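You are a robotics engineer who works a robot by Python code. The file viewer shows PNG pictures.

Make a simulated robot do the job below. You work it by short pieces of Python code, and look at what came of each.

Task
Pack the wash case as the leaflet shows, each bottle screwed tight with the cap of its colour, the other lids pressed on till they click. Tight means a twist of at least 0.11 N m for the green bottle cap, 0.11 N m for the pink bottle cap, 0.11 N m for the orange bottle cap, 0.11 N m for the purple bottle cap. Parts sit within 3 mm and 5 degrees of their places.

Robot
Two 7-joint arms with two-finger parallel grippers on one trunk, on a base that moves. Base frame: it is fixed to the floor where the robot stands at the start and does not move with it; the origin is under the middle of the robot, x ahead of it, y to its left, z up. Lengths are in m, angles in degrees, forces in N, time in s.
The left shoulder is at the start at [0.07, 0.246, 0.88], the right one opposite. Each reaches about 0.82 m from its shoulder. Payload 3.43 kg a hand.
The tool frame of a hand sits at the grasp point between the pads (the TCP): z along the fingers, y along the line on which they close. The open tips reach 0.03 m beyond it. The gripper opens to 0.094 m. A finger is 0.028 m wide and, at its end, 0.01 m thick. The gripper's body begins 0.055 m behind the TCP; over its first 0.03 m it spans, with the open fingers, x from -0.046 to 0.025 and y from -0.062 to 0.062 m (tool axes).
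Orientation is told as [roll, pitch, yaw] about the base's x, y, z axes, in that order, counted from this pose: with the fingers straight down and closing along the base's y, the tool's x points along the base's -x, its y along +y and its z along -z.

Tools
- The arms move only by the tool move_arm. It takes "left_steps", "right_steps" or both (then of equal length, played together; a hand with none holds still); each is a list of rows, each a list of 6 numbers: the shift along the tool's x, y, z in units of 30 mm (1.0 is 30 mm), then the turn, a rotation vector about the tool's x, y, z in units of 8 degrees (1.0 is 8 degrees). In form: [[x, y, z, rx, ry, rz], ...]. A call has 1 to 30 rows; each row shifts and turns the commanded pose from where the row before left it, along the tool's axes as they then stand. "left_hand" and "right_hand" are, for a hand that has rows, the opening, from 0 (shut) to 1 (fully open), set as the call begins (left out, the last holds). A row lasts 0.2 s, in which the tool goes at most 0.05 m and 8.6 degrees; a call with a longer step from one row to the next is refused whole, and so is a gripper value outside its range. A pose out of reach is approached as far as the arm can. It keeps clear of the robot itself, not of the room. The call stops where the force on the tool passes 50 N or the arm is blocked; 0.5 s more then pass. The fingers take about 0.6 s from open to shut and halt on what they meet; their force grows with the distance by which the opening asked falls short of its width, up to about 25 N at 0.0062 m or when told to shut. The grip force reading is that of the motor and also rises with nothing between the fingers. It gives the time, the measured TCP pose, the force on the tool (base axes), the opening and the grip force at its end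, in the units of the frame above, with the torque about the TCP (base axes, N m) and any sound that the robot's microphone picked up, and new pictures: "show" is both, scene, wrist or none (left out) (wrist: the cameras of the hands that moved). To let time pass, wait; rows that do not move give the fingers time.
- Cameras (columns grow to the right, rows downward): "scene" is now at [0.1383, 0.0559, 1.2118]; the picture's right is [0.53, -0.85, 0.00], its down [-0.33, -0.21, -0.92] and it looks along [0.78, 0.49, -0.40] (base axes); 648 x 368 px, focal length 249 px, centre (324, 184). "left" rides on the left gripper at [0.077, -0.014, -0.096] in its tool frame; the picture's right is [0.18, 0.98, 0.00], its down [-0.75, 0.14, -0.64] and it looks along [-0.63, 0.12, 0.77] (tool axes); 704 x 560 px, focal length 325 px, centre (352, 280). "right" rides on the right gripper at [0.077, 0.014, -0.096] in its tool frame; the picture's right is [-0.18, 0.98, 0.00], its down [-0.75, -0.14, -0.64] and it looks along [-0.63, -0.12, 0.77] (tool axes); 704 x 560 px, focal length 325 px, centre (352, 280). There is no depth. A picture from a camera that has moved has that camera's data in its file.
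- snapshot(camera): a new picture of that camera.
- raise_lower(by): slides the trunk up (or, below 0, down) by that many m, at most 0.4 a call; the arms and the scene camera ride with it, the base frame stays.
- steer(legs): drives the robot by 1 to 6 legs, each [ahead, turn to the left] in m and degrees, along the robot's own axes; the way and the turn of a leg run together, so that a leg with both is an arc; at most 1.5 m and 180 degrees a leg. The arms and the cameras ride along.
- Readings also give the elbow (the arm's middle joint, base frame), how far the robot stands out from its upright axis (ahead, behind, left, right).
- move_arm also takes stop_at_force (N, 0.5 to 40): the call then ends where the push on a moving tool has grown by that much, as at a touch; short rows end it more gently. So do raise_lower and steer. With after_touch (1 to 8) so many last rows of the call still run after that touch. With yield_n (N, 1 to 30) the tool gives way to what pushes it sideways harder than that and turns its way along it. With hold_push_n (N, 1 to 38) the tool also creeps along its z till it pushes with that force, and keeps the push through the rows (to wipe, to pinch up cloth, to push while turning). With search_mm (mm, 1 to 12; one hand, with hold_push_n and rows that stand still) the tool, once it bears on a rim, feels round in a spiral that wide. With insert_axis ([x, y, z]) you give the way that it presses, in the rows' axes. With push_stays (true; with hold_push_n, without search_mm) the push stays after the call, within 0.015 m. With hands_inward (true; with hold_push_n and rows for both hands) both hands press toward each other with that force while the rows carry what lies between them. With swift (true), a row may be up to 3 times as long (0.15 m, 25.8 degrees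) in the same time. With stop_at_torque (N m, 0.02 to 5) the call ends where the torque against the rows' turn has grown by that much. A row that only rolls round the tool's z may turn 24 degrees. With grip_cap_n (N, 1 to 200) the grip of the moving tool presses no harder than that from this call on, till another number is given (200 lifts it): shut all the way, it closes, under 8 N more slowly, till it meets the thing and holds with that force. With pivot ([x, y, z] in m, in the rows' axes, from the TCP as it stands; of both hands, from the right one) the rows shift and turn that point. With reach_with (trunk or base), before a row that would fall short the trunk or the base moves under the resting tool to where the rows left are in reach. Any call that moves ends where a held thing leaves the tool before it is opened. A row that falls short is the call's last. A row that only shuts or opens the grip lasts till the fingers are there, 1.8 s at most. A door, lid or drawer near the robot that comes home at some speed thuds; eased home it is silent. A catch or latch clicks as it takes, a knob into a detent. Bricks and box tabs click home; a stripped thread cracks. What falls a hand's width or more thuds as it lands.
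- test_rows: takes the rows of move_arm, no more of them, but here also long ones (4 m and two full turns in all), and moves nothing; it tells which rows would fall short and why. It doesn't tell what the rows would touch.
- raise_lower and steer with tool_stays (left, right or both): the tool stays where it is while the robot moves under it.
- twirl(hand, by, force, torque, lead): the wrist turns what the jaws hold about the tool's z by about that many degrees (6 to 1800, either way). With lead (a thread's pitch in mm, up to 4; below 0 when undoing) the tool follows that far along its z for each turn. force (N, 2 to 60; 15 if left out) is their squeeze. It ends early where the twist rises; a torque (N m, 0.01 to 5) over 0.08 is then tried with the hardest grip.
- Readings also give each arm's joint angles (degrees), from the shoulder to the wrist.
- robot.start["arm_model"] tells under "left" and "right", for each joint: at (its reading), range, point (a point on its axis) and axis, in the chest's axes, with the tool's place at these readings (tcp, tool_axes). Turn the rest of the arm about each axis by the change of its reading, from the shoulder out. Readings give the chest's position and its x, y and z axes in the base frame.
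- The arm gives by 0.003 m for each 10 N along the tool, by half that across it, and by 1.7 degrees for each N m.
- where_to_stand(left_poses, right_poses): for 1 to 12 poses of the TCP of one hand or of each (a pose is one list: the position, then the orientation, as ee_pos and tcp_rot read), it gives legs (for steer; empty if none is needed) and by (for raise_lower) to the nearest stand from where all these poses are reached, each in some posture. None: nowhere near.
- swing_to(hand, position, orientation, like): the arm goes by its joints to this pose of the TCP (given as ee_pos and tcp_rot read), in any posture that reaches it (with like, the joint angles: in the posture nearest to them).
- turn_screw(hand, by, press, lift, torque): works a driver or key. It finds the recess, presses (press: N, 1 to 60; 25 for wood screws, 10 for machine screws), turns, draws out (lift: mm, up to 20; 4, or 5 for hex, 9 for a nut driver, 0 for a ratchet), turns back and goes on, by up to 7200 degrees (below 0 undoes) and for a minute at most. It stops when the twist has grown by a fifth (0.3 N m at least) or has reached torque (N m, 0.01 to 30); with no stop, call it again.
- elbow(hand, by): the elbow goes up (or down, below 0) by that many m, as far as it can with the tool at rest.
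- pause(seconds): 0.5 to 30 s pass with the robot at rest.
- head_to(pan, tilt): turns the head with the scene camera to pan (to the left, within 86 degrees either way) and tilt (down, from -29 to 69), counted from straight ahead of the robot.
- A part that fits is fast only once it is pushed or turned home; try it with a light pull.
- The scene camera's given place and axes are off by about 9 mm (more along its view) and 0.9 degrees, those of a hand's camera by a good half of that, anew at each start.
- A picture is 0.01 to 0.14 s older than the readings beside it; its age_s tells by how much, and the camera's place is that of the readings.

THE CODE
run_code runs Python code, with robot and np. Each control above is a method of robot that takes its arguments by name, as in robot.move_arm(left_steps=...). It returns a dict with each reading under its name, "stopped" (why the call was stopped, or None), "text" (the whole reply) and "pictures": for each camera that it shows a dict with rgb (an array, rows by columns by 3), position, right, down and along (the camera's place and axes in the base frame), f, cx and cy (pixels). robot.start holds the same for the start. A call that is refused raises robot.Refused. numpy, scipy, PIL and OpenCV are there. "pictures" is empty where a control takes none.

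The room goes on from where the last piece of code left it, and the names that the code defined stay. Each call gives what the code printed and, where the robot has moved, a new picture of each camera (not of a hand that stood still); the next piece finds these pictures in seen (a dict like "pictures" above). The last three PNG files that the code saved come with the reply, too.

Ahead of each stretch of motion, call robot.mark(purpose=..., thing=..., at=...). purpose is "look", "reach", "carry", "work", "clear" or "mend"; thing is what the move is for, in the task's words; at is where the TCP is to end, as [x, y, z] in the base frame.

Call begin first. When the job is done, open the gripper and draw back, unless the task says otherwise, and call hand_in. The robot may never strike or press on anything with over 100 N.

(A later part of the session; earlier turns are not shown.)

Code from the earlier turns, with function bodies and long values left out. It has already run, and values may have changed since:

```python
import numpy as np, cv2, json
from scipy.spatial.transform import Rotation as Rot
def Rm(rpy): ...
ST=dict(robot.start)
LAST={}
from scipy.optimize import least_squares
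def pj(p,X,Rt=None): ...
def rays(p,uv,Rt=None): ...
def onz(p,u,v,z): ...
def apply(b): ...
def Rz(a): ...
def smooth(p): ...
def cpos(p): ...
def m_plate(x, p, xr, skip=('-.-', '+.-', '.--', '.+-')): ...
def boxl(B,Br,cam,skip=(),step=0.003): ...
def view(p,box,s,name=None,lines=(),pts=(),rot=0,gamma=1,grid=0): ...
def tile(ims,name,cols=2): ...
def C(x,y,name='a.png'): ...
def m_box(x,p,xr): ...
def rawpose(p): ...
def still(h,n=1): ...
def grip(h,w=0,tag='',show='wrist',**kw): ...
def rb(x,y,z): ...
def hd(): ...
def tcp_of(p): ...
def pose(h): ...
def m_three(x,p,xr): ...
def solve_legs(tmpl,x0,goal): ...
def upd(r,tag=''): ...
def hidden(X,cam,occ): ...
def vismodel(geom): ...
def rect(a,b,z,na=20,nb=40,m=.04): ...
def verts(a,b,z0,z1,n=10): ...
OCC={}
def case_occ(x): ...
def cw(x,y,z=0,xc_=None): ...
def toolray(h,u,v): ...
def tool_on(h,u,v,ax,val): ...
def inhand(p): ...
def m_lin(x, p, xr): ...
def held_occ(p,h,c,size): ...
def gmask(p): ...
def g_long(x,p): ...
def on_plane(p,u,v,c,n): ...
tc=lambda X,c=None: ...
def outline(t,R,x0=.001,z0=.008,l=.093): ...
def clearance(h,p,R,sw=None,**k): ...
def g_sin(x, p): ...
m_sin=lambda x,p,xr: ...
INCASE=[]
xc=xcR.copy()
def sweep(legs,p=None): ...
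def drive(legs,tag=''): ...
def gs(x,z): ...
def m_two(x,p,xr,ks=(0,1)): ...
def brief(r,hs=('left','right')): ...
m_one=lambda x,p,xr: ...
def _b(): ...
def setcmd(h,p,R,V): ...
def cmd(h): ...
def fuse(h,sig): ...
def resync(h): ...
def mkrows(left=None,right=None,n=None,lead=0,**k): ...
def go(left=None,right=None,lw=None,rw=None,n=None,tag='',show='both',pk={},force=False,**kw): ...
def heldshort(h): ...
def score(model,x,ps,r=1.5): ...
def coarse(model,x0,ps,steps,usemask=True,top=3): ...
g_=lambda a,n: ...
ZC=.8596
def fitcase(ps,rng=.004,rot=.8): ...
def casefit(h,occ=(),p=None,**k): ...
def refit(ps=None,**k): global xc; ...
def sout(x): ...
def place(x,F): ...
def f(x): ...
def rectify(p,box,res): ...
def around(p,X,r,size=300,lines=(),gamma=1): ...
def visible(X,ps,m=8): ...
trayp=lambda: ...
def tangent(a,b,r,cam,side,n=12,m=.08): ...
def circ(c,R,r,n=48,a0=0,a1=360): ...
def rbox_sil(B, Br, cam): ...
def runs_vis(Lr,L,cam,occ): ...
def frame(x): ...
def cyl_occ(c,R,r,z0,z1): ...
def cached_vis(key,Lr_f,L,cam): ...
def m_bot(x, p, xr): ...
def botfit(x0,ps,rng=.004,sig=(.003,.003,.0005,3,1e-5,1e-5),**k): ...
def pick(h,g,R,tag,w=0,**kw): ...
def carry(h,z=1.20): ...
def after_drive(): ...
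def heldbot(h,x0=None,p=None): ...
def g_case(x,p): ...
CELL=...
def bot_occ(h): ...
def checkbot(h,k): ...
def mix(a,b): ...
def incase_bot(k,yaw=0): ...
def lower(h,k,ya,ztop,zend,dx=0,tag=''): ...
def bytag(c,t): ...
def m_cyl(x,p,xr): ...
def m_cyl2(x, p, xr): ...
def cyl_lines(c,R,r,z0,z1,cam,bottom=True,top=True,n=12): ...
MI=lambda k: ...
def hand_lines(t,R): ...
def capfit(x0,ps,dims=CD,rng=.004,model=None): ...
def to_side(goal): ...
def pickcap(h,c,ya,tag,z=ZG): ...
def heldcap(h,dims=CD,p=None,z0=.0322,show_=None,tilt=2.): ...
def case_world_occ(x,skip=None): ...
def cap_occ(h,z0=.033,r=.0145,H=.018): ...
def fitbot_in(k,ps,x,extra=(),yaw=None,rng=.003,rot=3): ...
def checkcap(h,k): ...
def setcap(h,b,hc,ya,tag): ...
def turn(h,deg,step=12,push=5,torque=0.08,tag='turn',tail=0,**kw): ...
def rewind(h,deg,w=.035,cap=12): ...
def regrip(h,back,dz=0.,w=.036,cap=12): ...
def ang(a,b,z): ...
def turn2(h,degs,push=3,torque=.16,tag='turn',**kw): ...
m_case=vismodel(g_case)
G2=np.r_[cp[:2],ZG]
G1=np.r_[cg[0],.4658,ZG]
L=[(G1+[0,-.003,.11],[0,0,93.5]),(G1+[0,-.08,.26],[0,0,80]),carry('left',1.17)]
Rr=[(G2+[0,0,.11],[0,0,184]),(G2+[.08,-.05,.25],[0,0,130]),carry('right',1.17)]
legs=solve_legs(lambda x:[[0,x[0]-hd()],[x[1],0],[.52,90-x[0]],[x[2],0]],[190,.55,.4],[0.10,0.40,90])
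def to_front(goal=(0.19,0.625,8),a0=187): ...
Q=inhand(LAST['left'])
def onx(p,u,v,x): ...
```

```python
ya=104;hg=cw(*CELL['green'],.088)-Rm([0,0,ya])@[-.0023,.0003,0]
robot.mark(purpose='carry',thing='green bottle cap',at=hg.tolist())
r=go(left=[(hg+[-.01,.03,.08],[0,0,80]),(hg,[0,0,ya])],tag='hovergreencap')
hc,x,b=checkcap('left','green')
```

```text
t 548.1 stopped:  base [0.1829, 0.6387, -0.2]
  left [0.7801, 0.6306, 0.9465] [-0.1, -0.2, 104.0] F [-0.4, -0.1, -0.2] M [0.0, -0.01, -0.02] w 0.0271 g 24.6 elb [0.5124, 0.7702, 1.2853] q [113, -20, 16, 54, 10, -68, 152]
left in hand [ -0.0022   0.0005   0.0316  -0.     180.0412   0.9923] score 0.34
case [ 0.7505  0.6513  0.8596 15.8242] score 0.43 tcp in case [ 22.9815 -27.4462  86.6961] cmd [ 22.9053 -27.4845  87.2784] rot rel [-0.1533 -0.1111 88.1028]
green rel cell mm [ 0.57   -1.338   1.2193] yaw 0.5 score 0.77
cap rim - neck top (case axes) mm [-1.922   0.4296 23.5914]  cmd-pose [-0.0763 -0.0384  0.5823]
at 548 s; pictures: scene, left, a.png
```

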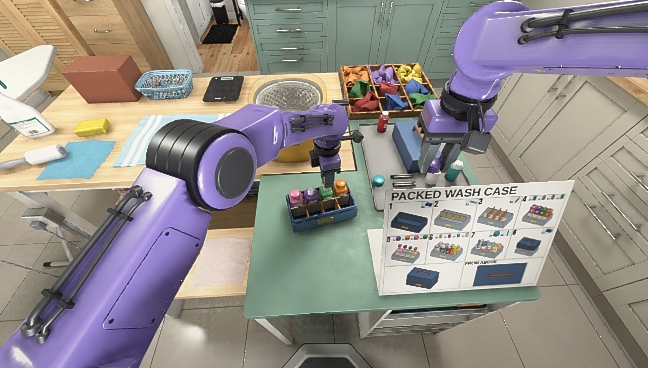

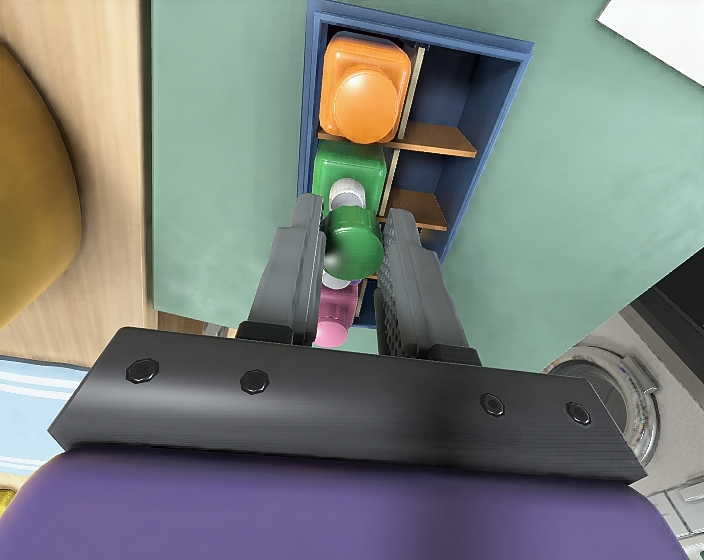

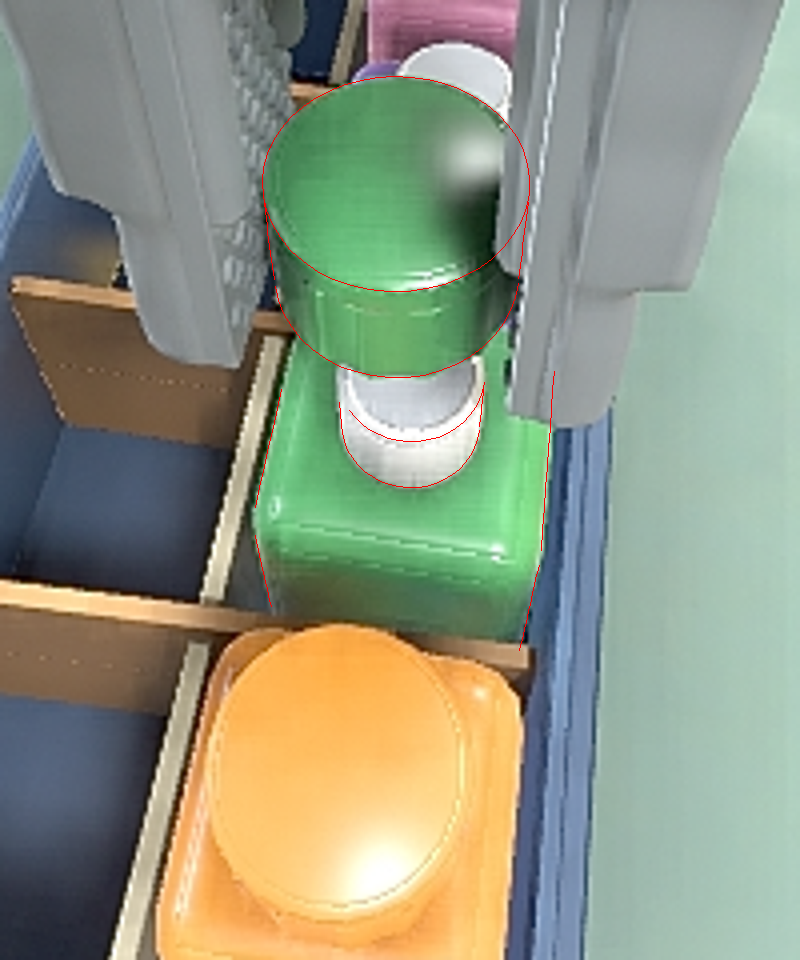

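```python
robot.mark(purpose='carry',thing='green bottle cap',at=(b[:3]+[0,0,.11]).tolist())
r=setcap('left',b,hc,ya,'setgreencap')
al=r["left joints allow a turn about the tool's z of"];print(al)
view(LAST['left'],(250,90,450,300),4,'a.png',[],rot=180,gamma=.8)
if r['stopped'] and .910<r['left_ee_pos'][2]<.9165:
    robot.mark(purpose='work',thing='green bottle cap',at=[0.780,0.632,0.911])
    d=min(al[0]-10,330);r=turn2('left',[d/28]*28,push=4,torque=.12,pivot=[float(hc[0]),float(hc[1]),0.])
    view(LAST['left'],(250,90,450,300),4,'b.png',[],rot=180,gamma=.8)
```

```text
t 551.9 stopped: stopped in row 17 (left hand): the force on the tool changed by as much as was asked; the  base [0.1829, 0.6387, -0.2]
  left [0.7813, 0.632, 0.9142] [-0.1, -0.1, 103.8] F [-0.5, -0.1, 0.4] M [-0.01, 0.01, 0.0] w 0.0271 g 24.7 elb [0.5216, 0.771, 1.2642] q [108, -21, 14, 50, 9, -67, 151]
cap rim - neck top mm [ 0.0154  0.8806 -8.3803]
[350.0, -20.0]
t 558.1 stopped:  base [0.1829, 0.6387, -0.2]
  left [0.7818, 0.6305, 0.9128] [0.3, -0.2, 133.9] F [-3.6, -1.7, 4.1] M [-0.08, 0.02, 0.02] w 0.0271 g 25.2 elb [0.5446, 0.8436, 1.2048] q [92, -2, 61, 48, -44, -83, -156]
  stop: None | dz mm -1.4 dyaw 329.9 [[20.0, -310.0]]
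at 558 s; pictures: scene, left, a.png, b.png
```

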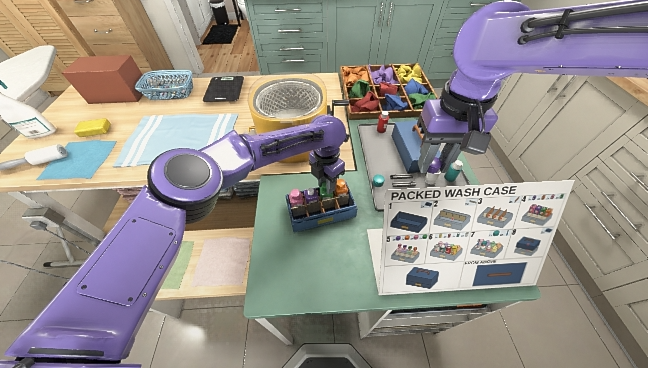

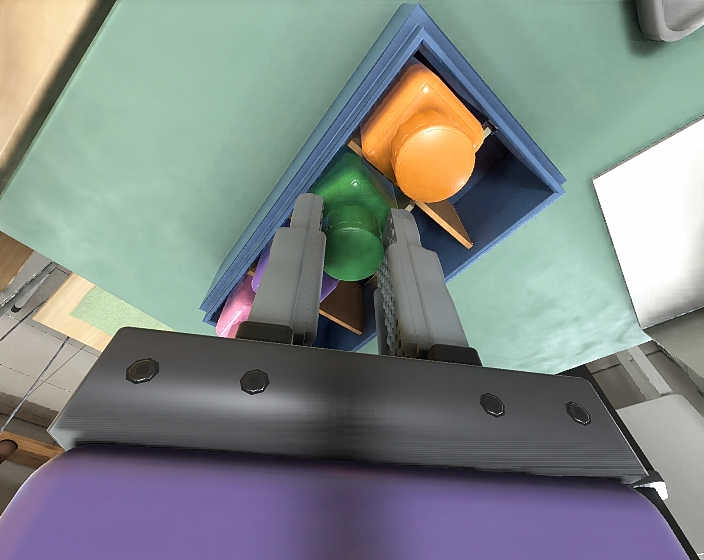

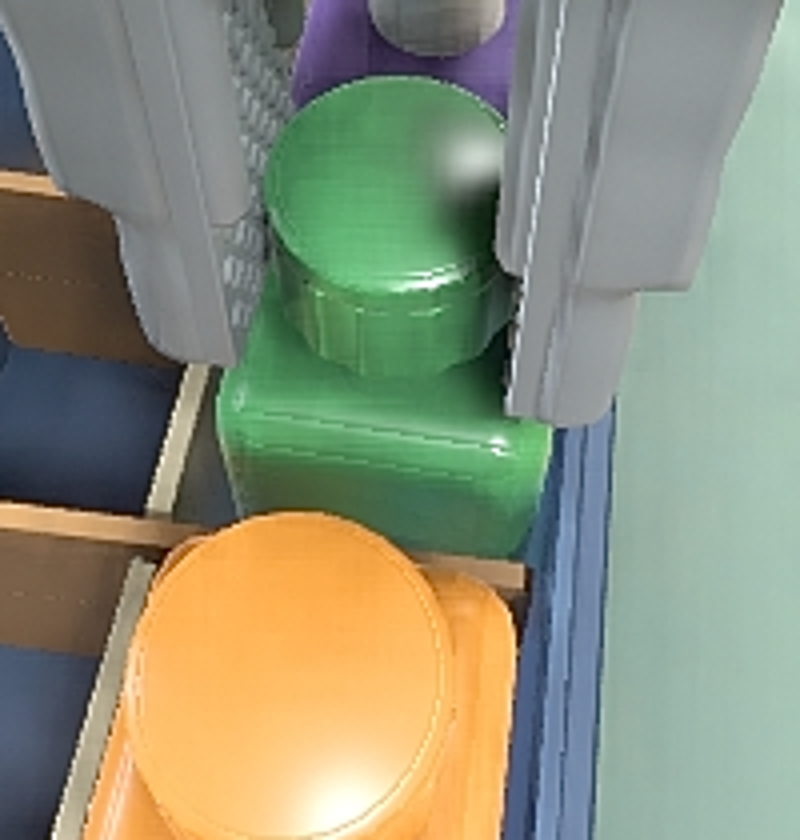

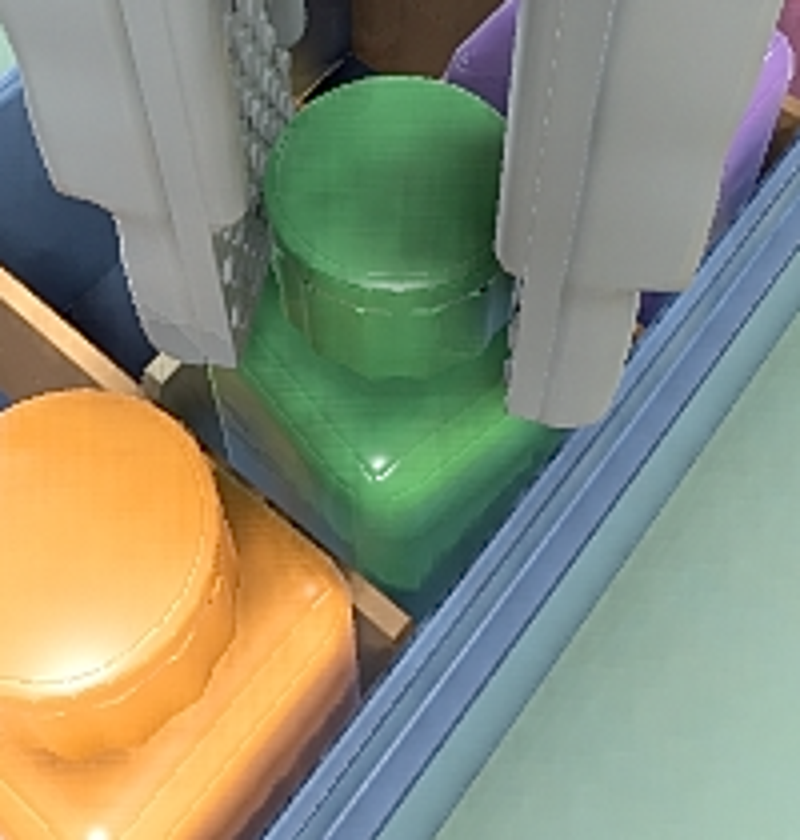

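```python
def regrip2(h,k,back,dz=0.,w=.0335,cap=12,fit=True):
    x=casefit(h,cap_occ(h)) if fit else xc
    t,R=tcp_of(LAST[h]);d=cw(*CELL[k],0,x)-t;d[2]=0
    F=np.array(ST[h+'_wrist_force']);d[:2]+=F[:2]*.00015      # the arm springs by this when the fingers open
    if np.linalg.norm(d)<.0008: d*=0
    assert np.linalg.norm(d)<.004,d
    d[2]=dz;s=R.T@d/.03;print('shift mm',d*1e3)
    n=int(np.ceil(back/24));rows=[[0.]*6]*2+[[*map(float,s),0,0,0]]+[[0,0,0,0,0,-back/n/8]]*n
    r=upd(robot.move_arm(**{h+'_steps':rows,h+'_hand':w/.094},show='wrist'),'back');brief(r,[h]);resync(h)
    assert not r['stopped']
    return grip(h,0,'regrip',grip_cap_n=cap)
r=regrip2('left','green',310,.001)
hc,im=heldcap('left');al=r.get("left joints allow a turn about the tool's z of");print(al)
r=turn2('left',[13]*21+[7]*6)
x=casefit('left',cap_occ('left'))
view(LAST['left'],(250,90,450,300),4,'a.png',[],rot=180,gamma=.8)
```

```text
case [ 0.7502  0.6504  0.8611 15.7   ] score 0.59 tcp in case [ 25.3851 -27.3596  51.4995] cmd [ 25.3851 -27.3596  51.4995] rot rel [  0.2094  -0.2037 118.1712]
shift mm [-2.7013  2.3156  1.    ]
t 563.0 stopped:  base [0.1829, 0.6387, -0.2]
  left [0.7809, 0.634, 0.911] [0.3, -0.1, 84.2] F [-0.1, -0.2, 0.5] M [-0.01, -0.01, -0.01] w 0.0329 g 0.1 elb [0.5259, 0.7887, 1.257] q [106, -16, 23, 50, -3, -68, 136]
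t 564.1 stopped:  base [0.1829, 0.6387, -0.2]
  left [0.7811, 0.6342, 0.9114] [0.4, -0.1, 84.2] F [-0.8, 0.1, 0.3] M [0.0, 0.0, 0.04] w 0.0271 g 12.7 elb [0.5281, 0.7877, 1.2579] q [106, -16, 23, 50, -2, -68, 136]
  extra {'left_mean force': [-0.22, 0.1, 0.15]}
left in hand [  0.0023   0.0005   0.0305  -0.     180.1627   0.4798] score 0.31
[330.0, -40.0]
t 570.1 stopped:  base [0.1829, 0.6387, -0.2]
  left [0.7815, 0.6351, 0.9085] [-0.4, 0.0, 128.9] F [-0.6, 1.4, 3.8] M [0.06, 0.04, 0.02] w 0.0271 g 12.1 elb [0.5429, 0.8489, 1.2003] q [91, 0, 64, 50, -48, -84, -159]
  stop: None | dz mm -2.9 dyaw 315.3 [[10.0, -330.0]]
case [ 0.7522  0.6503  0.8607 16.0523] score 0.53 tcp in case [ 23.13   -23.0831  48.0625] cmd [ 23.13   -23.0831  48.0625] rot rel [ -0.4608  -0.0295 112.8647]
at 570 s; pictures: scene, left, a.png
```

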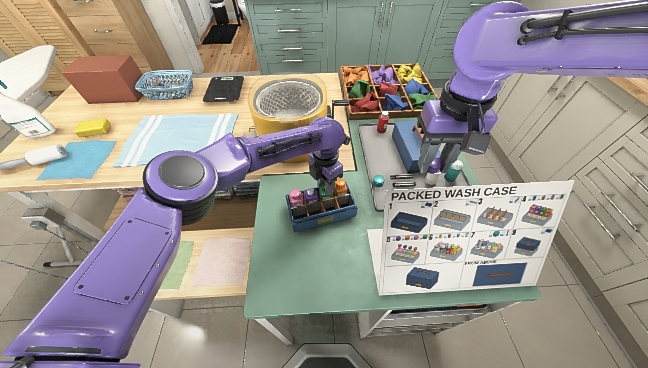

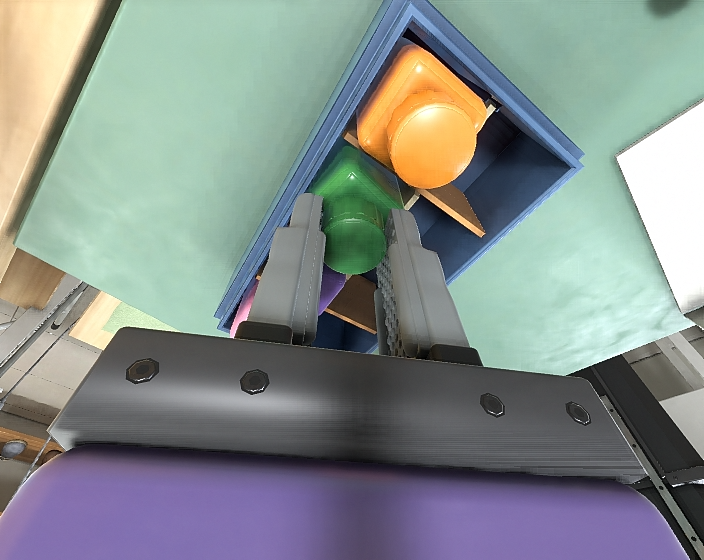

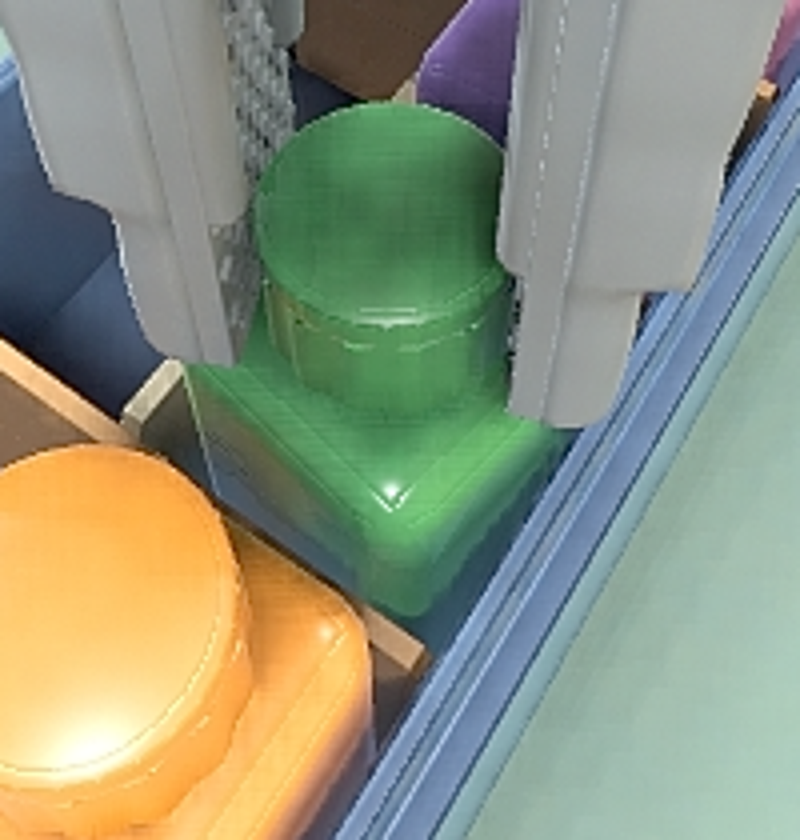

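```python
def ecc(h,zrim=.8782):
    # in-hand offset of the cap, with its height taken as known
    Q=inhand(LAST[h]);z=tcp_of(LAST[h])[0][2]-zrim;hc,_=heldcap(h,z0=z-.002);c=cpos(Q);p=hc[:3]-[0,0,.0085];k=(z-.0085-c[2])/(p[2]-c[2]);q=c+(p-c)*k
    e=(q[:2]+hc[:2])/2;print('ecc mm',e*1e3);return [float(e[0]),float(e[1]),0.]
r=regrip2('left','green',150,.003)
r=turn2('left',[6]*25,push=4,torque=.17,pivot=ecc('left'))
P=LAST['left'];x=casefit('left',cap_occ('left'))
view(P,(260,130,440,290),5,'a.png',[],rot=180,gamma=.8)
```

```text
case [ 0.7522  0.6503  0.8607 16.0523] score 0.53 tcp in case [ 23.13   -23.0831  48.0625] cmd [ 23.13   -23.0831  48.0625] rot rel [ -0.4608  -0.0295 112.8647]
shift mm [ 1.0826 -0.7189  3.    ]
t 572.9 stopped:  base [0.1829, 0.6387, -0.2]
  left [0.782, 0.6339, 0.9113] [0.1, -0.2, -80.9] F [0.3, -0.6, -0.8] M [-0.01, -0.01, -0.03] w 0.0331 g 0.2 elb [0.538, 0.8188, 1.2422] q [101, -8, 40, 50, -24, -73, -19]
t 573.9 stopped:  base [0.1829, 0.6387, -0.2]
  left [0.7819, 0.6337, 0.9112] [0.0, -0.2, -80.9] F [0.1, 0.4, 0.1] M [0.06, 0.01, 0.0] w 0.0271 g 12.6 elb [0.538, 0.8188, 1.2422] q [101, -8, 40, 50, -23, -73, -19]
  extra {'left_mean force': [-0.1, 0.05, 0.08]}
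left in hand [  0.0003   0.0001   0.0329   0.     179.8945   0.8814] score 0.33
ecc mm [0.3267 0.1417]
t 577.6 stopped: stopped in row 15 (left hand): the torque grew by the amount asked; the commanded pose is  base [0.1829, 0.6387, -0.2]
  left [0.7814, 0.634, 0.9113] [0.0, -0.2, -164.0] F [0.9, 0.2, 0.6] M [-0.02, 0.0, 0.01] w 0.0271 g 12.5 elb [0.5453, 0.8348, 1.2235] q [97, -4, 51, 50, -36, -78, -97]
  stop: stopped in row 15 (left hand): the torque grew by the amount asked; the commanded pose is now the measured one | dz mm 0.1 dyaw 83.1 [[80.0, -240.0]]
case [ 0.7526  0.649   0.8611 16.0076] score 0.42 tcp in case [ 23.2358 -22.87    50.0873] cmd [ 23.2358 -22.87    50.0873] rot rel [ -0.0202  -0.0747 179.9818]
at 578 s; pictures: scene, left, a.png
```

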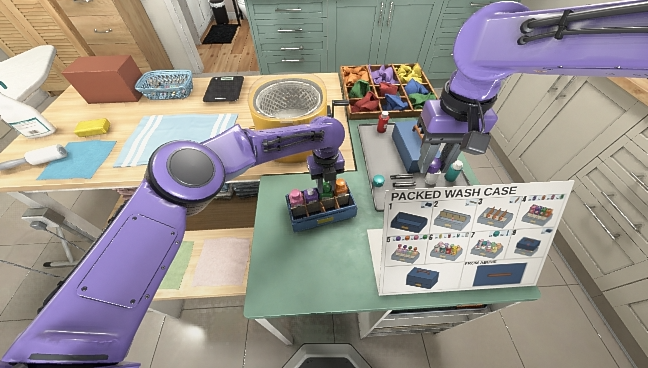

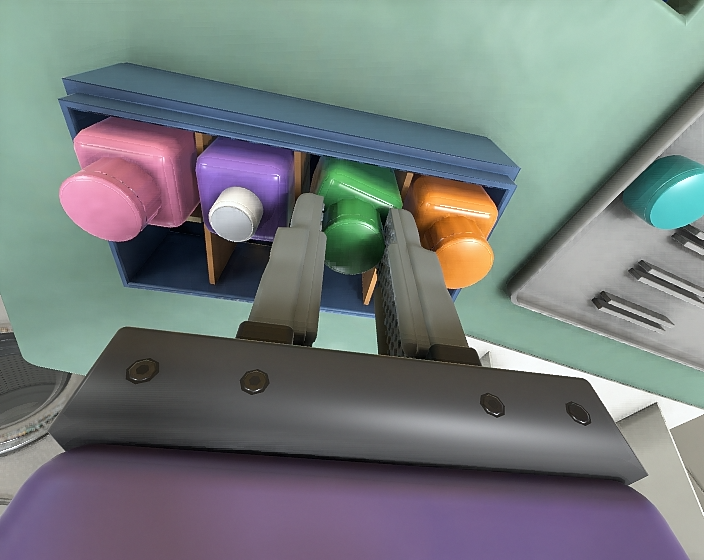

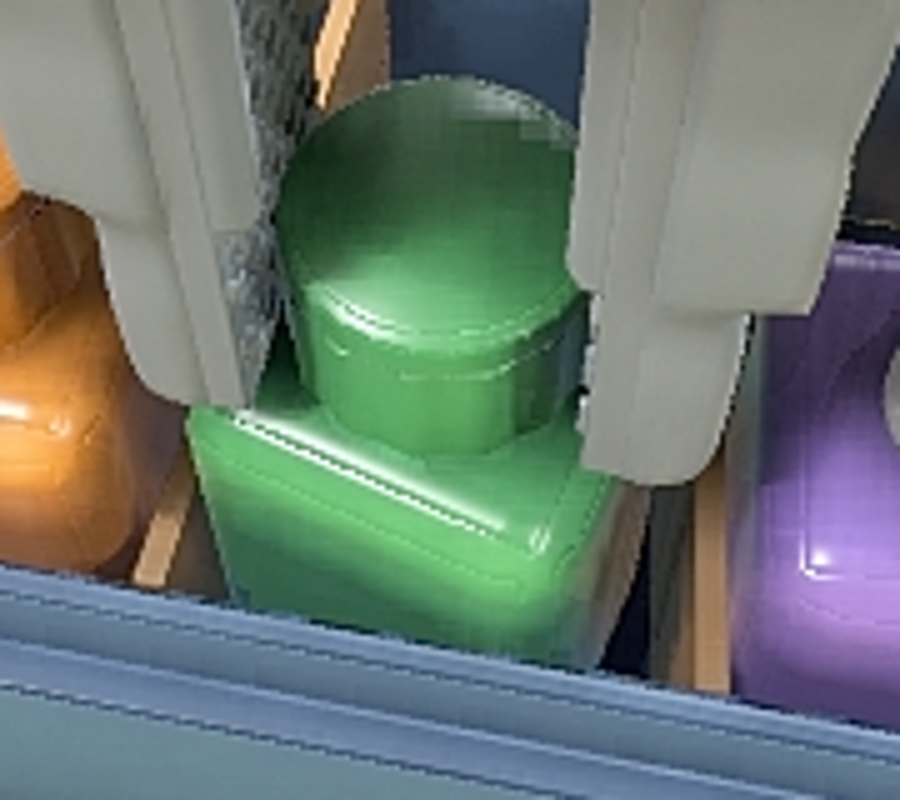

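```python
a1=ang((235,420),(500,535),.8755);print(a1,ang((215,455),(515,583),.872))
def square(h,k,back,e=(0,0),x_=None):
    x_=x if x_ is None else x_;t,R=tcp_of(LAST[h]);d=cw(*CELL[k],0,x_)-(t+R@[e[0],e[1],0]);d[2]=0;d*=.8;print('shift',d*1e3);assert np.linalg.norm(d)<.004
    t,R=cmd(h);r=go(**{h:[(t+d,Rz(back)@R)]},tag='square'+k,pk=dict(da=3,blend=0),stop_at_torque=.09);return r
robot.mark(purpose='work',thing='green bottle, label square to the front',at=[0.7814,0.634,0.9113])
r=square('left','green',float(np.clip(-a1[0],10,18)),(.0003,.0001))
P=LAST['left'];x=casefit('left',cap_occ('left'))
view(P,(260,130,440,290),5,'a.png',[],rot=180,gamma=.8);print(ang((235,420),(500,535),.8755))
```

```text
(np.float64(-14.033723550387961), array([ 35.5899, -39.4945,  14.4266]), array([ 41.7548, -14.8301,  14.4266])) (np.float64(-13.285398375167546), array([ 37.5364, -41.172 ,  10.9266]), array([ 44.1715, -13.0719,  10.9266]))
shift [ 0.6504 -0.9202  0.    ]
t 579.3 stopped:  base [0.1829, 0.6387, -0.2]
  left [0.7821, 0.6324, 0.91] [0.0, 0.0, -150.1] F [-0.2, 0.0, 0.2] M [0.01, 0.0, 0.0] w 0.0271 g 12.5 elb [0.5433, 0.8301, 1.2271] q [98, -5, 48, 50, -33, -77, -85]
case [ 0.7523  0.6509  0.8607 16.0838] score 0.54 tcp in case [ 23.5674 -26.367   49.8496] cmd [ 23.464  -26.1385  50.0724] rot rel [  -0.0127   -0.0243 -166.175 ]
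(np.float64(-0.18849017075552865), array([ 39.8059, -39.3517,  14.7701]), array([ 39.8891, -14.04  ,  14.7701]))
at 579 s; pictures: scene, left, a.png
```

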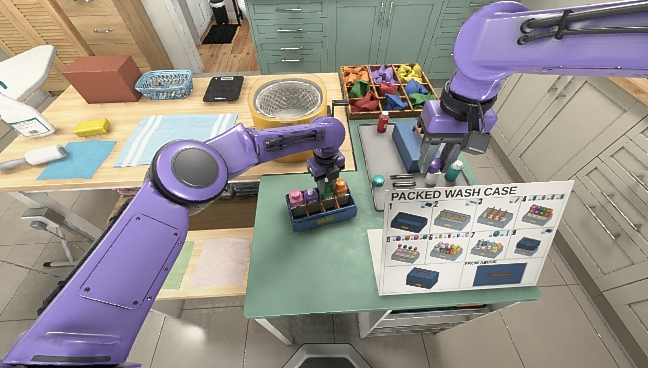

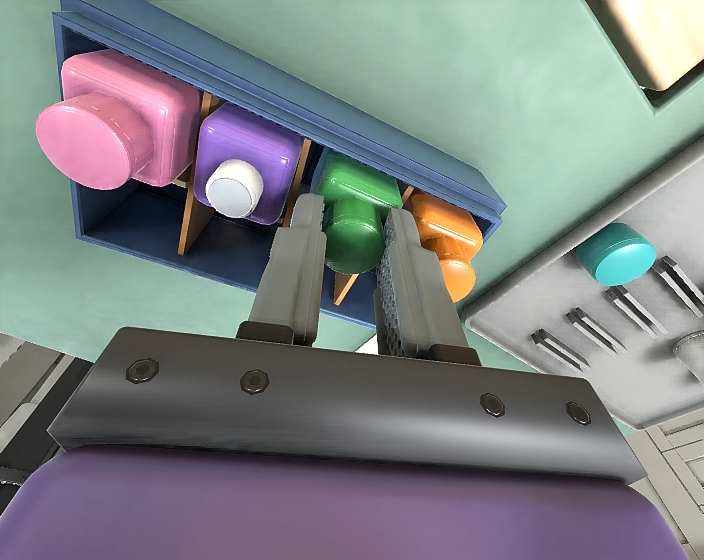

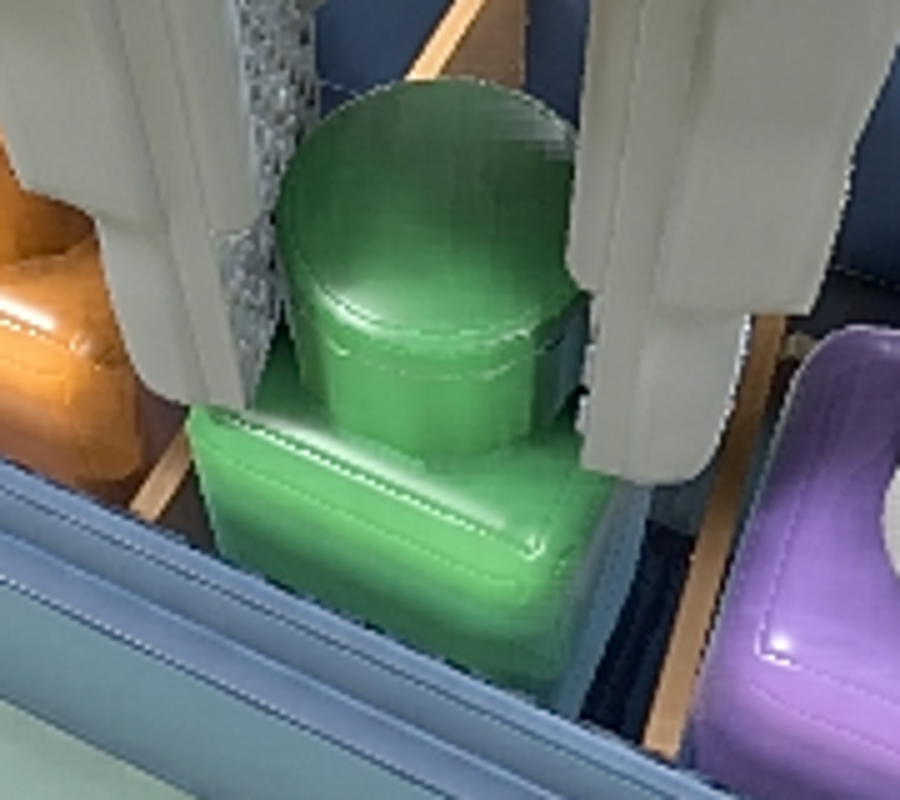

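```python
t,R=tcp_of(P);zf=t[2]-.0505
for q in((722,470),(660,745),(150,500),(172,465),(450,30)): print(q,tc(onz(*C(*q),zf-.006),x)*1e3)
print('tcp',tc(t,x)*1e3)
view(P,(30,0,520,340),2.6,'b.png',[pj(P,l) for l in m_case(x,P,x)],rot=180,gamma=.8)
```

```text
(722, 470) [15.6823  0.1589 -6.6504]
(660, 745) [43.1991  3.4252 -6.6504]
(150, 500) [ 42.053  -50.2125  -6.6504]
(172, 465) [ 37.9319 -50.1445  -6.6504]
(450, 30) [-26.1155 -48.5785  -6.6504]
tcp [ 23.5674 -26.367   49.8496]
at 579 s; pictures: b.png
```

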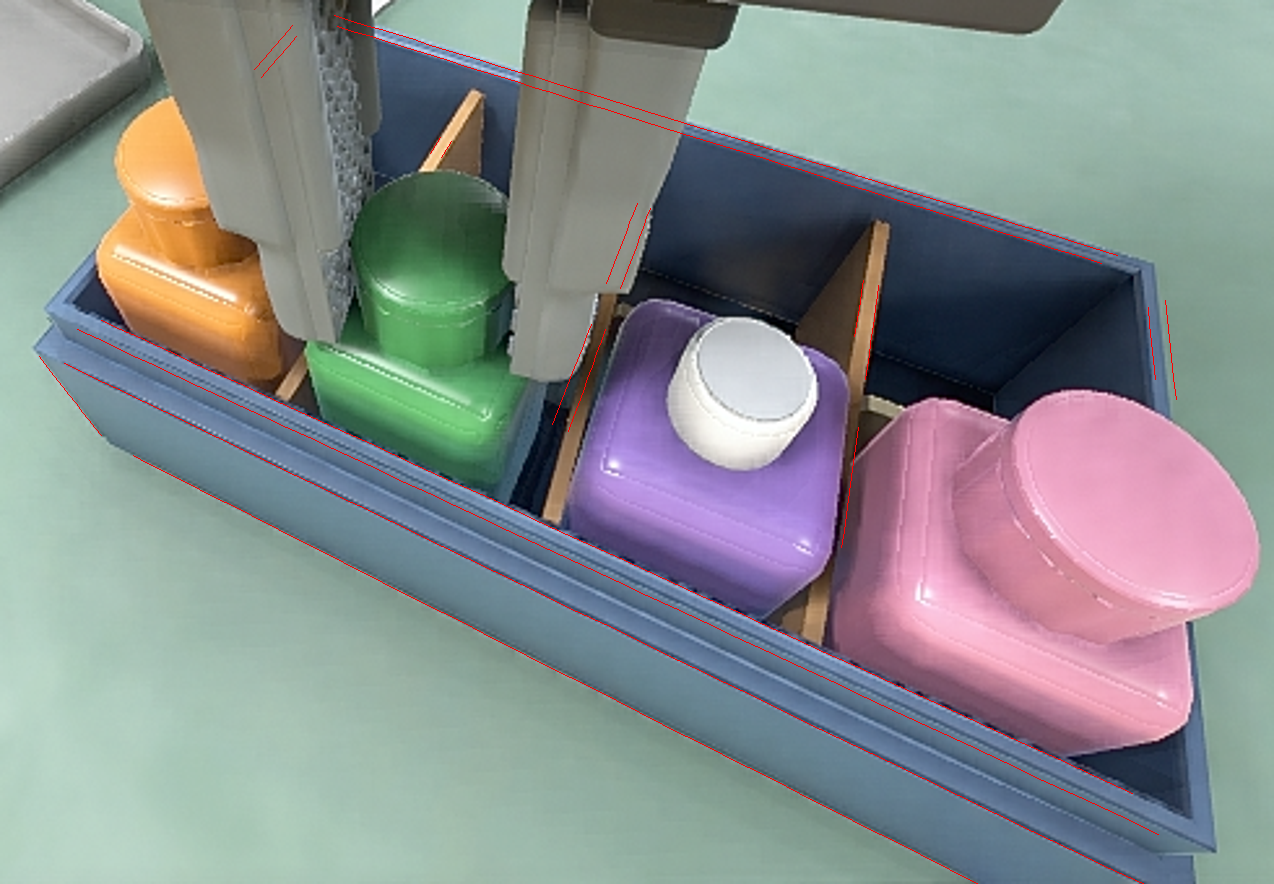

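```python
def cornerfit(picks,name,x0=None):
    # picks: ((sx,sy),(px,py)) outer lip corners
    x0=(xc if x0 is None else x0).copy()
    def f(v):
        y=x0.copy();y[:4]=v;return np.concatenate([pj(C(*q,name)[0],cw(s[0]*y[4]/2,s[1]*y[5]/2,0,y))-np.array(C(*q,name)[1:]) for s,q in picks]+[[(v[2]-ZC)/.002]])
    s=least_squares(f,x0[:4],x_scale=[.001,.001,.001,.1]);x0[:4]=s.x;print('corner fit',s.x,'res',np.round(s.fun,1));return x0
tile([view(P,(490,180,520,230),10,None,rot=180,gamma=.7),view(P,(40,0,90,50),10,None,rot=180,gamma=.7),view(P,(60,215,110,265),10,None,rot=180,gamma=.7),view(P,(265,125,325,240),6,None,rot=180,gamma=.7),view(P,(165,80,235,265),3.8,None,rot=180,gamma=.7)],'a.png',3)
```

```text
at 579 s; pictures: a.png
```

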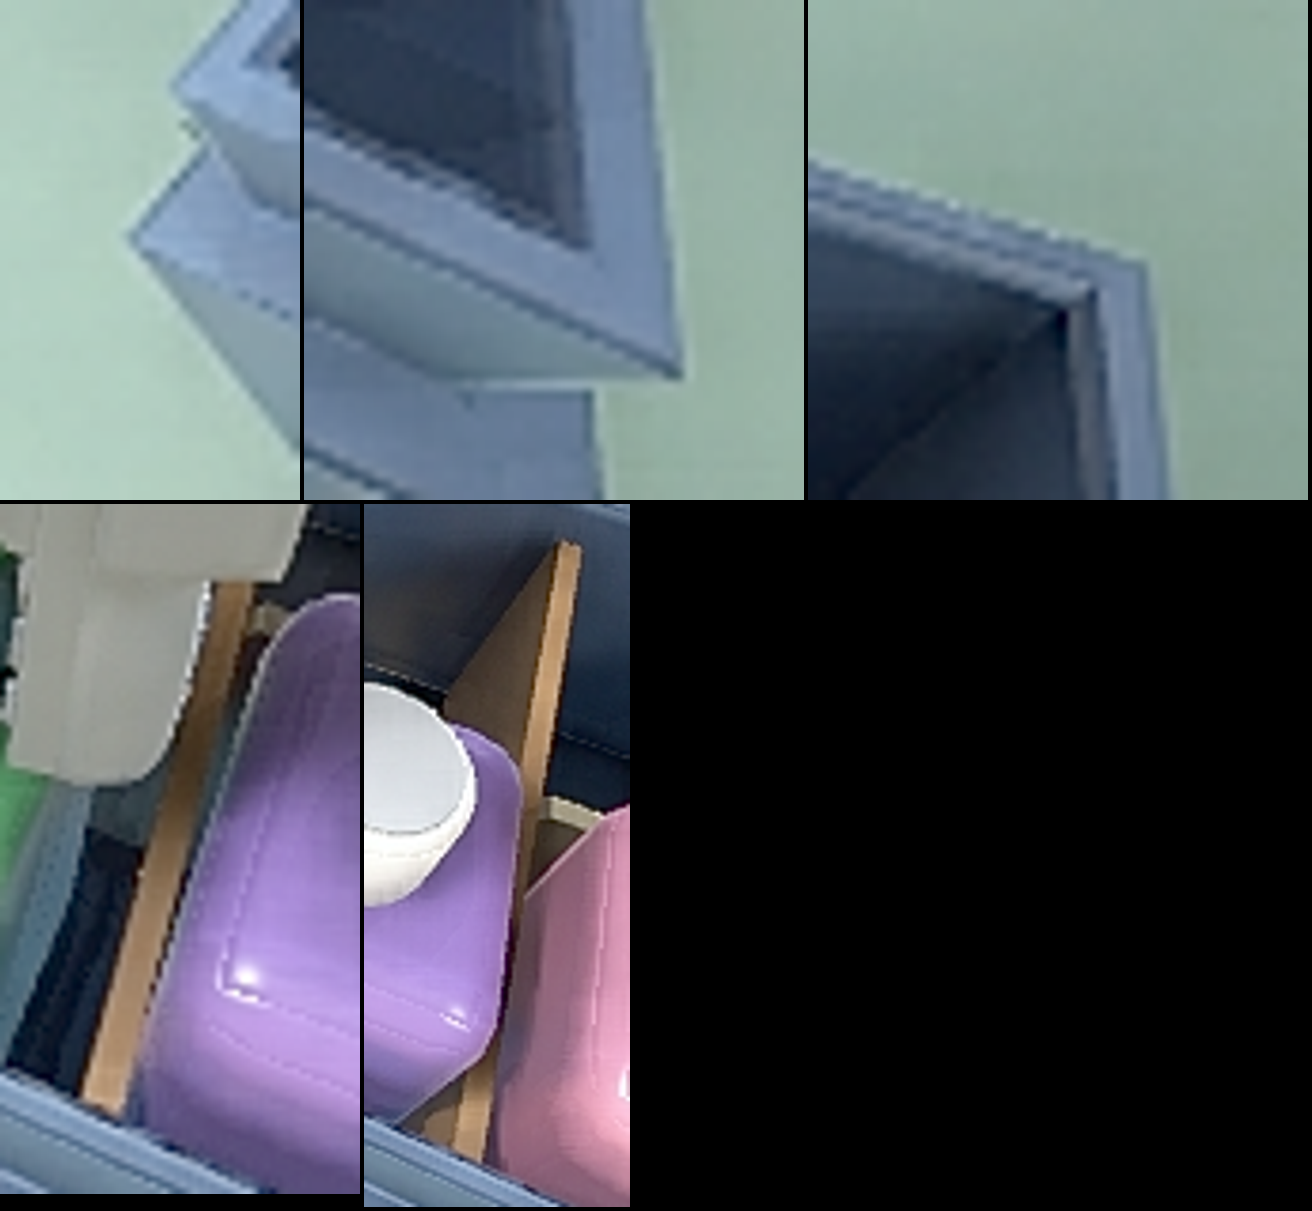

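```python
x2=cornerfit([((1,-1),(170,90)),((1,1),(684,381)),((-1,1),(1148,262))],'a.png')
print('tcp',tc(t,x2)*1e3)
def dv(a,b,x_,name='a.png'):
    A,B=[tc(onz(*C(*q,name),x_[2]-.006),x_) for q in(a,b)];print('ends',np.round(A[:2]*1e3,1),np.round(B[:2]*1e3,1),'angle',round(np.degrees(np.arctan((B[1]-A[1])/(B[0]-A[0]))),1))
dv((234,590),(107,1090),x2);dv((570,548),(470,1145),x2)
```

```text
corner fit [ 0.7518  0.6495  0.8606 16.1318] res [-0.1 -0.   0.   0.   0.1 -0.1  0.5]
tcp [ 24.4578 -25.2711  49.947 ]
ends [-1.4  0.6] [43.6  4.7] angle 5.1
ends [-43.2  49.3] [43.9 48. ] angle -0.9
at 579 s; pictures: none, as the robot has not moved
```

```python
xc[:4]=[.7519,.6497,.8598,16.1]
INCASE[7]=('cyl',np.array([.024,-.0243,.026]),np.eye(3),(.014,.018));m_case=vismodel(g_case)
t,R=pose('left');hp=cw(*CELL['purple'],.088)
L=[(t+[0,0,.05],R),(np.r_[.72,.76,1.07],[0,0,-95]),carry('left',1.17)]
Rr=[(np.r_[.68,.49,1.16],[0,0,80]),(np.r_[.745,.62,1.10],[0,0,150]),(hp+[0,0,.04],[0,0,190]),(hp,[0,0,205])]
rows=mkrows(L,Rr,lead=1);print(len(rows['left_steps']),robot.test_rows(**rows)['text'])
def play(h,rows):
    p,R=cmd(h);o=[]
    for r_ in rows: p=p+R@np.array(r_[:3])*.03;R=R@Rot.from_rotvec(np.radians(np.array(r_[3:])*8)).as_matrix();o.append(p)
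    return np.array(o)
d=np.linalg.norm((play('left',rows['left_steps'])-play('right',rows['right_steps']))[:,:2],axis=1);print(np.round(d,2))
```

```text
30 every row is in reach
[0.25 0.25 0.25 0.25 0.26 0.26 0.27 0.28 0.29 0.29 0.29 0.29 0.29 0.28 0.28 0.27 0.27 0.26 0.26 0.26 0.26 0.26 0.25 0.25 0.24 0.23 0.22 0.22 0.22
 0.22]
at 579 s; pictures: scene
```

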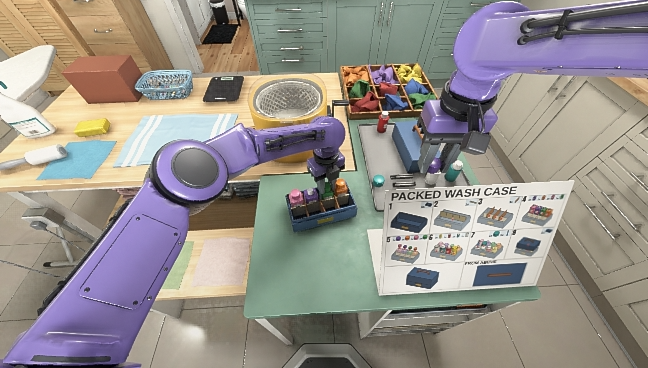

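```python
robot.mark(purpose='clear',thing='green bottle cap',at=[0.782,0.632,0.91])
grip('left',.0345,'opengreen',show='none',grip_cap_n=200)
robot.mark(purpose='carry',thing='purple bottle cap',at=hp.tolist())
r=go(left=L,right=Rr,tag='hoverpurplecap',pk=dict(lead=1))
hc,x,b=checkcap('right','purple')
```

```text
t 579.8 stopped:  base [0.1829, 0.6387, -0.2]
  left [0.7823, 0.6324, 0.9098] [0.0, 0.0, -150.0] F [0.7, -0.2, 1.1] M [-0.04, -0.02, -0.02] w 0.035 g 0.0 elb [0.5433, 0.8301, 1.2271] q [97, -5, 48, 50, -32, -77, -85]
  extra {'left_mean force': [-0.06, -0.19, -0.08]}
t 586.4 stopped:  base [0.1829, 0.6387, -0.2]
  left [0.6329, 0.8586, 1.1685] [-0.2, 0.0, 0.0] F [-0.9, -0.6, 0.4] M [0.0, 0.01, 0.02] w 0.035 g 0.0 elb [0.336, 0.954, 1.4776] q [170, 16, 13, 110, 2, -76, 40]
  right [0.7715, 0.6776, 0.9479] [0.2, -0.2, -155.2] F [-0.6, -0.4, 1.1] M [0.0, 0.01, -0.01] w 0.0263 g 25.4 elb [0.5398, 0.4442, 1.2029] q [91, -6, 71, 46, -48, -92, -127]
right in hand [ -0.0003  -0.0001   0.0332  -0.     179.9112   0.373 ] score 0.32
case [ 0.7521  0.648   0.8585 15.7409] score 0.4 tcp in case [25.7683 23.5497 89.4216] cmd [24.6262 24.9074 89.3173] rot rel [   0.1567   -0.188  -170.8736]
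purple rel cell mm [-0.1546  3.1402  0.3282] yaw 6.7 score 0.56
cap rim - neck top (case axes) mm [ 1.5061 -3.3354 25.609 ]  cmd-pose [-1.1421  1.3577 -0.1042]
at 586 s; pictures: scene, right, left, a.png
```

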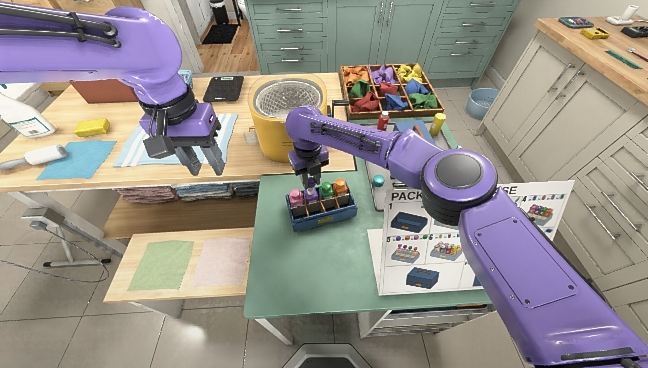

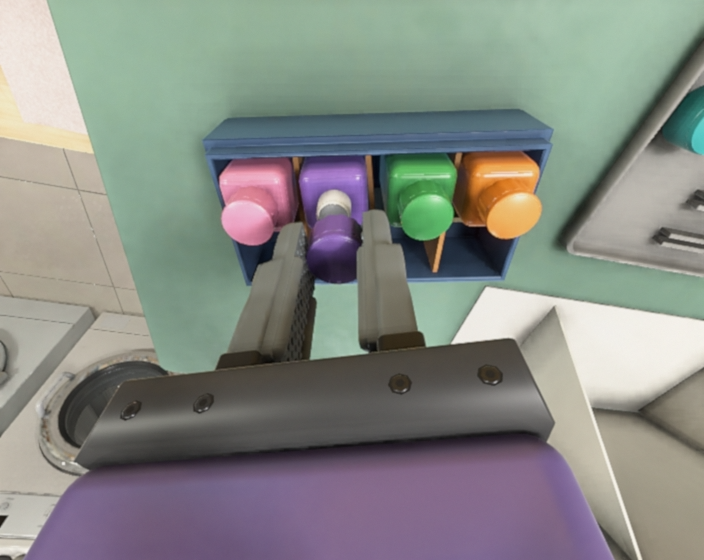

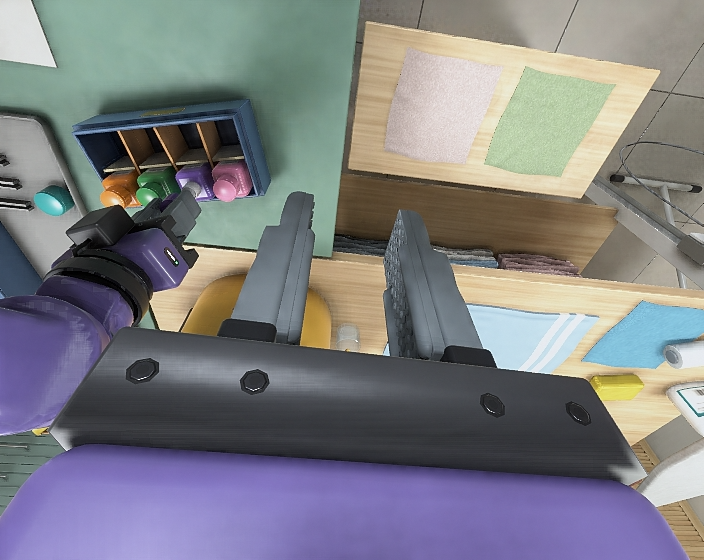

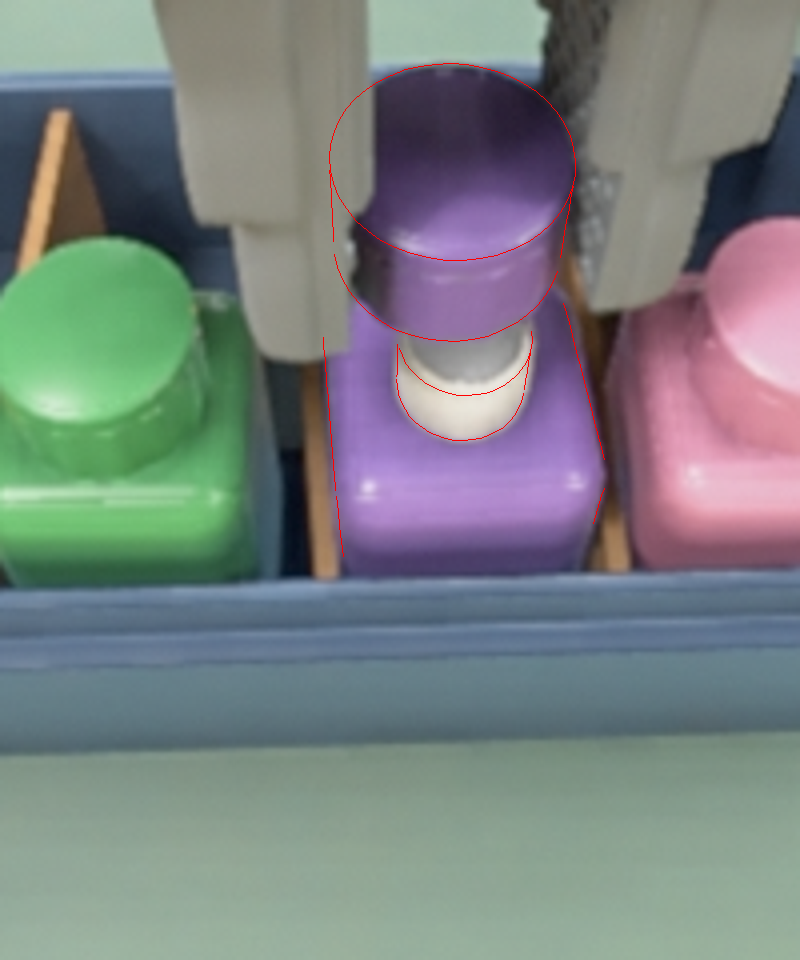

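```python
robot.mark(purpose='carry',thing='purple bottle cap',at=(b[:3]+[0,0,.11]).tolist())
r=setcap('right',b,hc,205,'setpurplecap')
al=r["right joints allow a turn about the tool's z of"];print(al)
P=LAST['right'];x=casefit('right',cap_occ('right'))
view(P,(160,100,600,330),3,'a.png',[pj(P,l) for l in m_case(x,P,x)],rot=180,gamma=.8)
```

```text
t 589.4 stopped: stopped in row 13 (right hand): the force on the tool changed by as much as was asked; the base [0.1829, 0.6387, -0.2]
  right [0.7697, 0.6801, 0.923] [0.2, -0.2, -155.1] F [-0.6, 0.5, -0.6] M [0.01, 0.02, 0.01] w 0.0263 g 24.8 elb [0.5353, 0.453, 1.1925] q [89, -8, 69, 43, -49, -90, -129]
cap rim - neck top mm [1.0646 0.0256 0.5861]
[310.0, -40.0]
case [ 0.751   0.6502  0.8599 15.8415] score 0.44 tcp in case [25.8619 24.1876 63.0435] cmd [25.5429 24.2287 63.0432] rot rel [   0.1766   -0.2117 -170.9546]
at 589 s; pictures: scene, right, a.png
```

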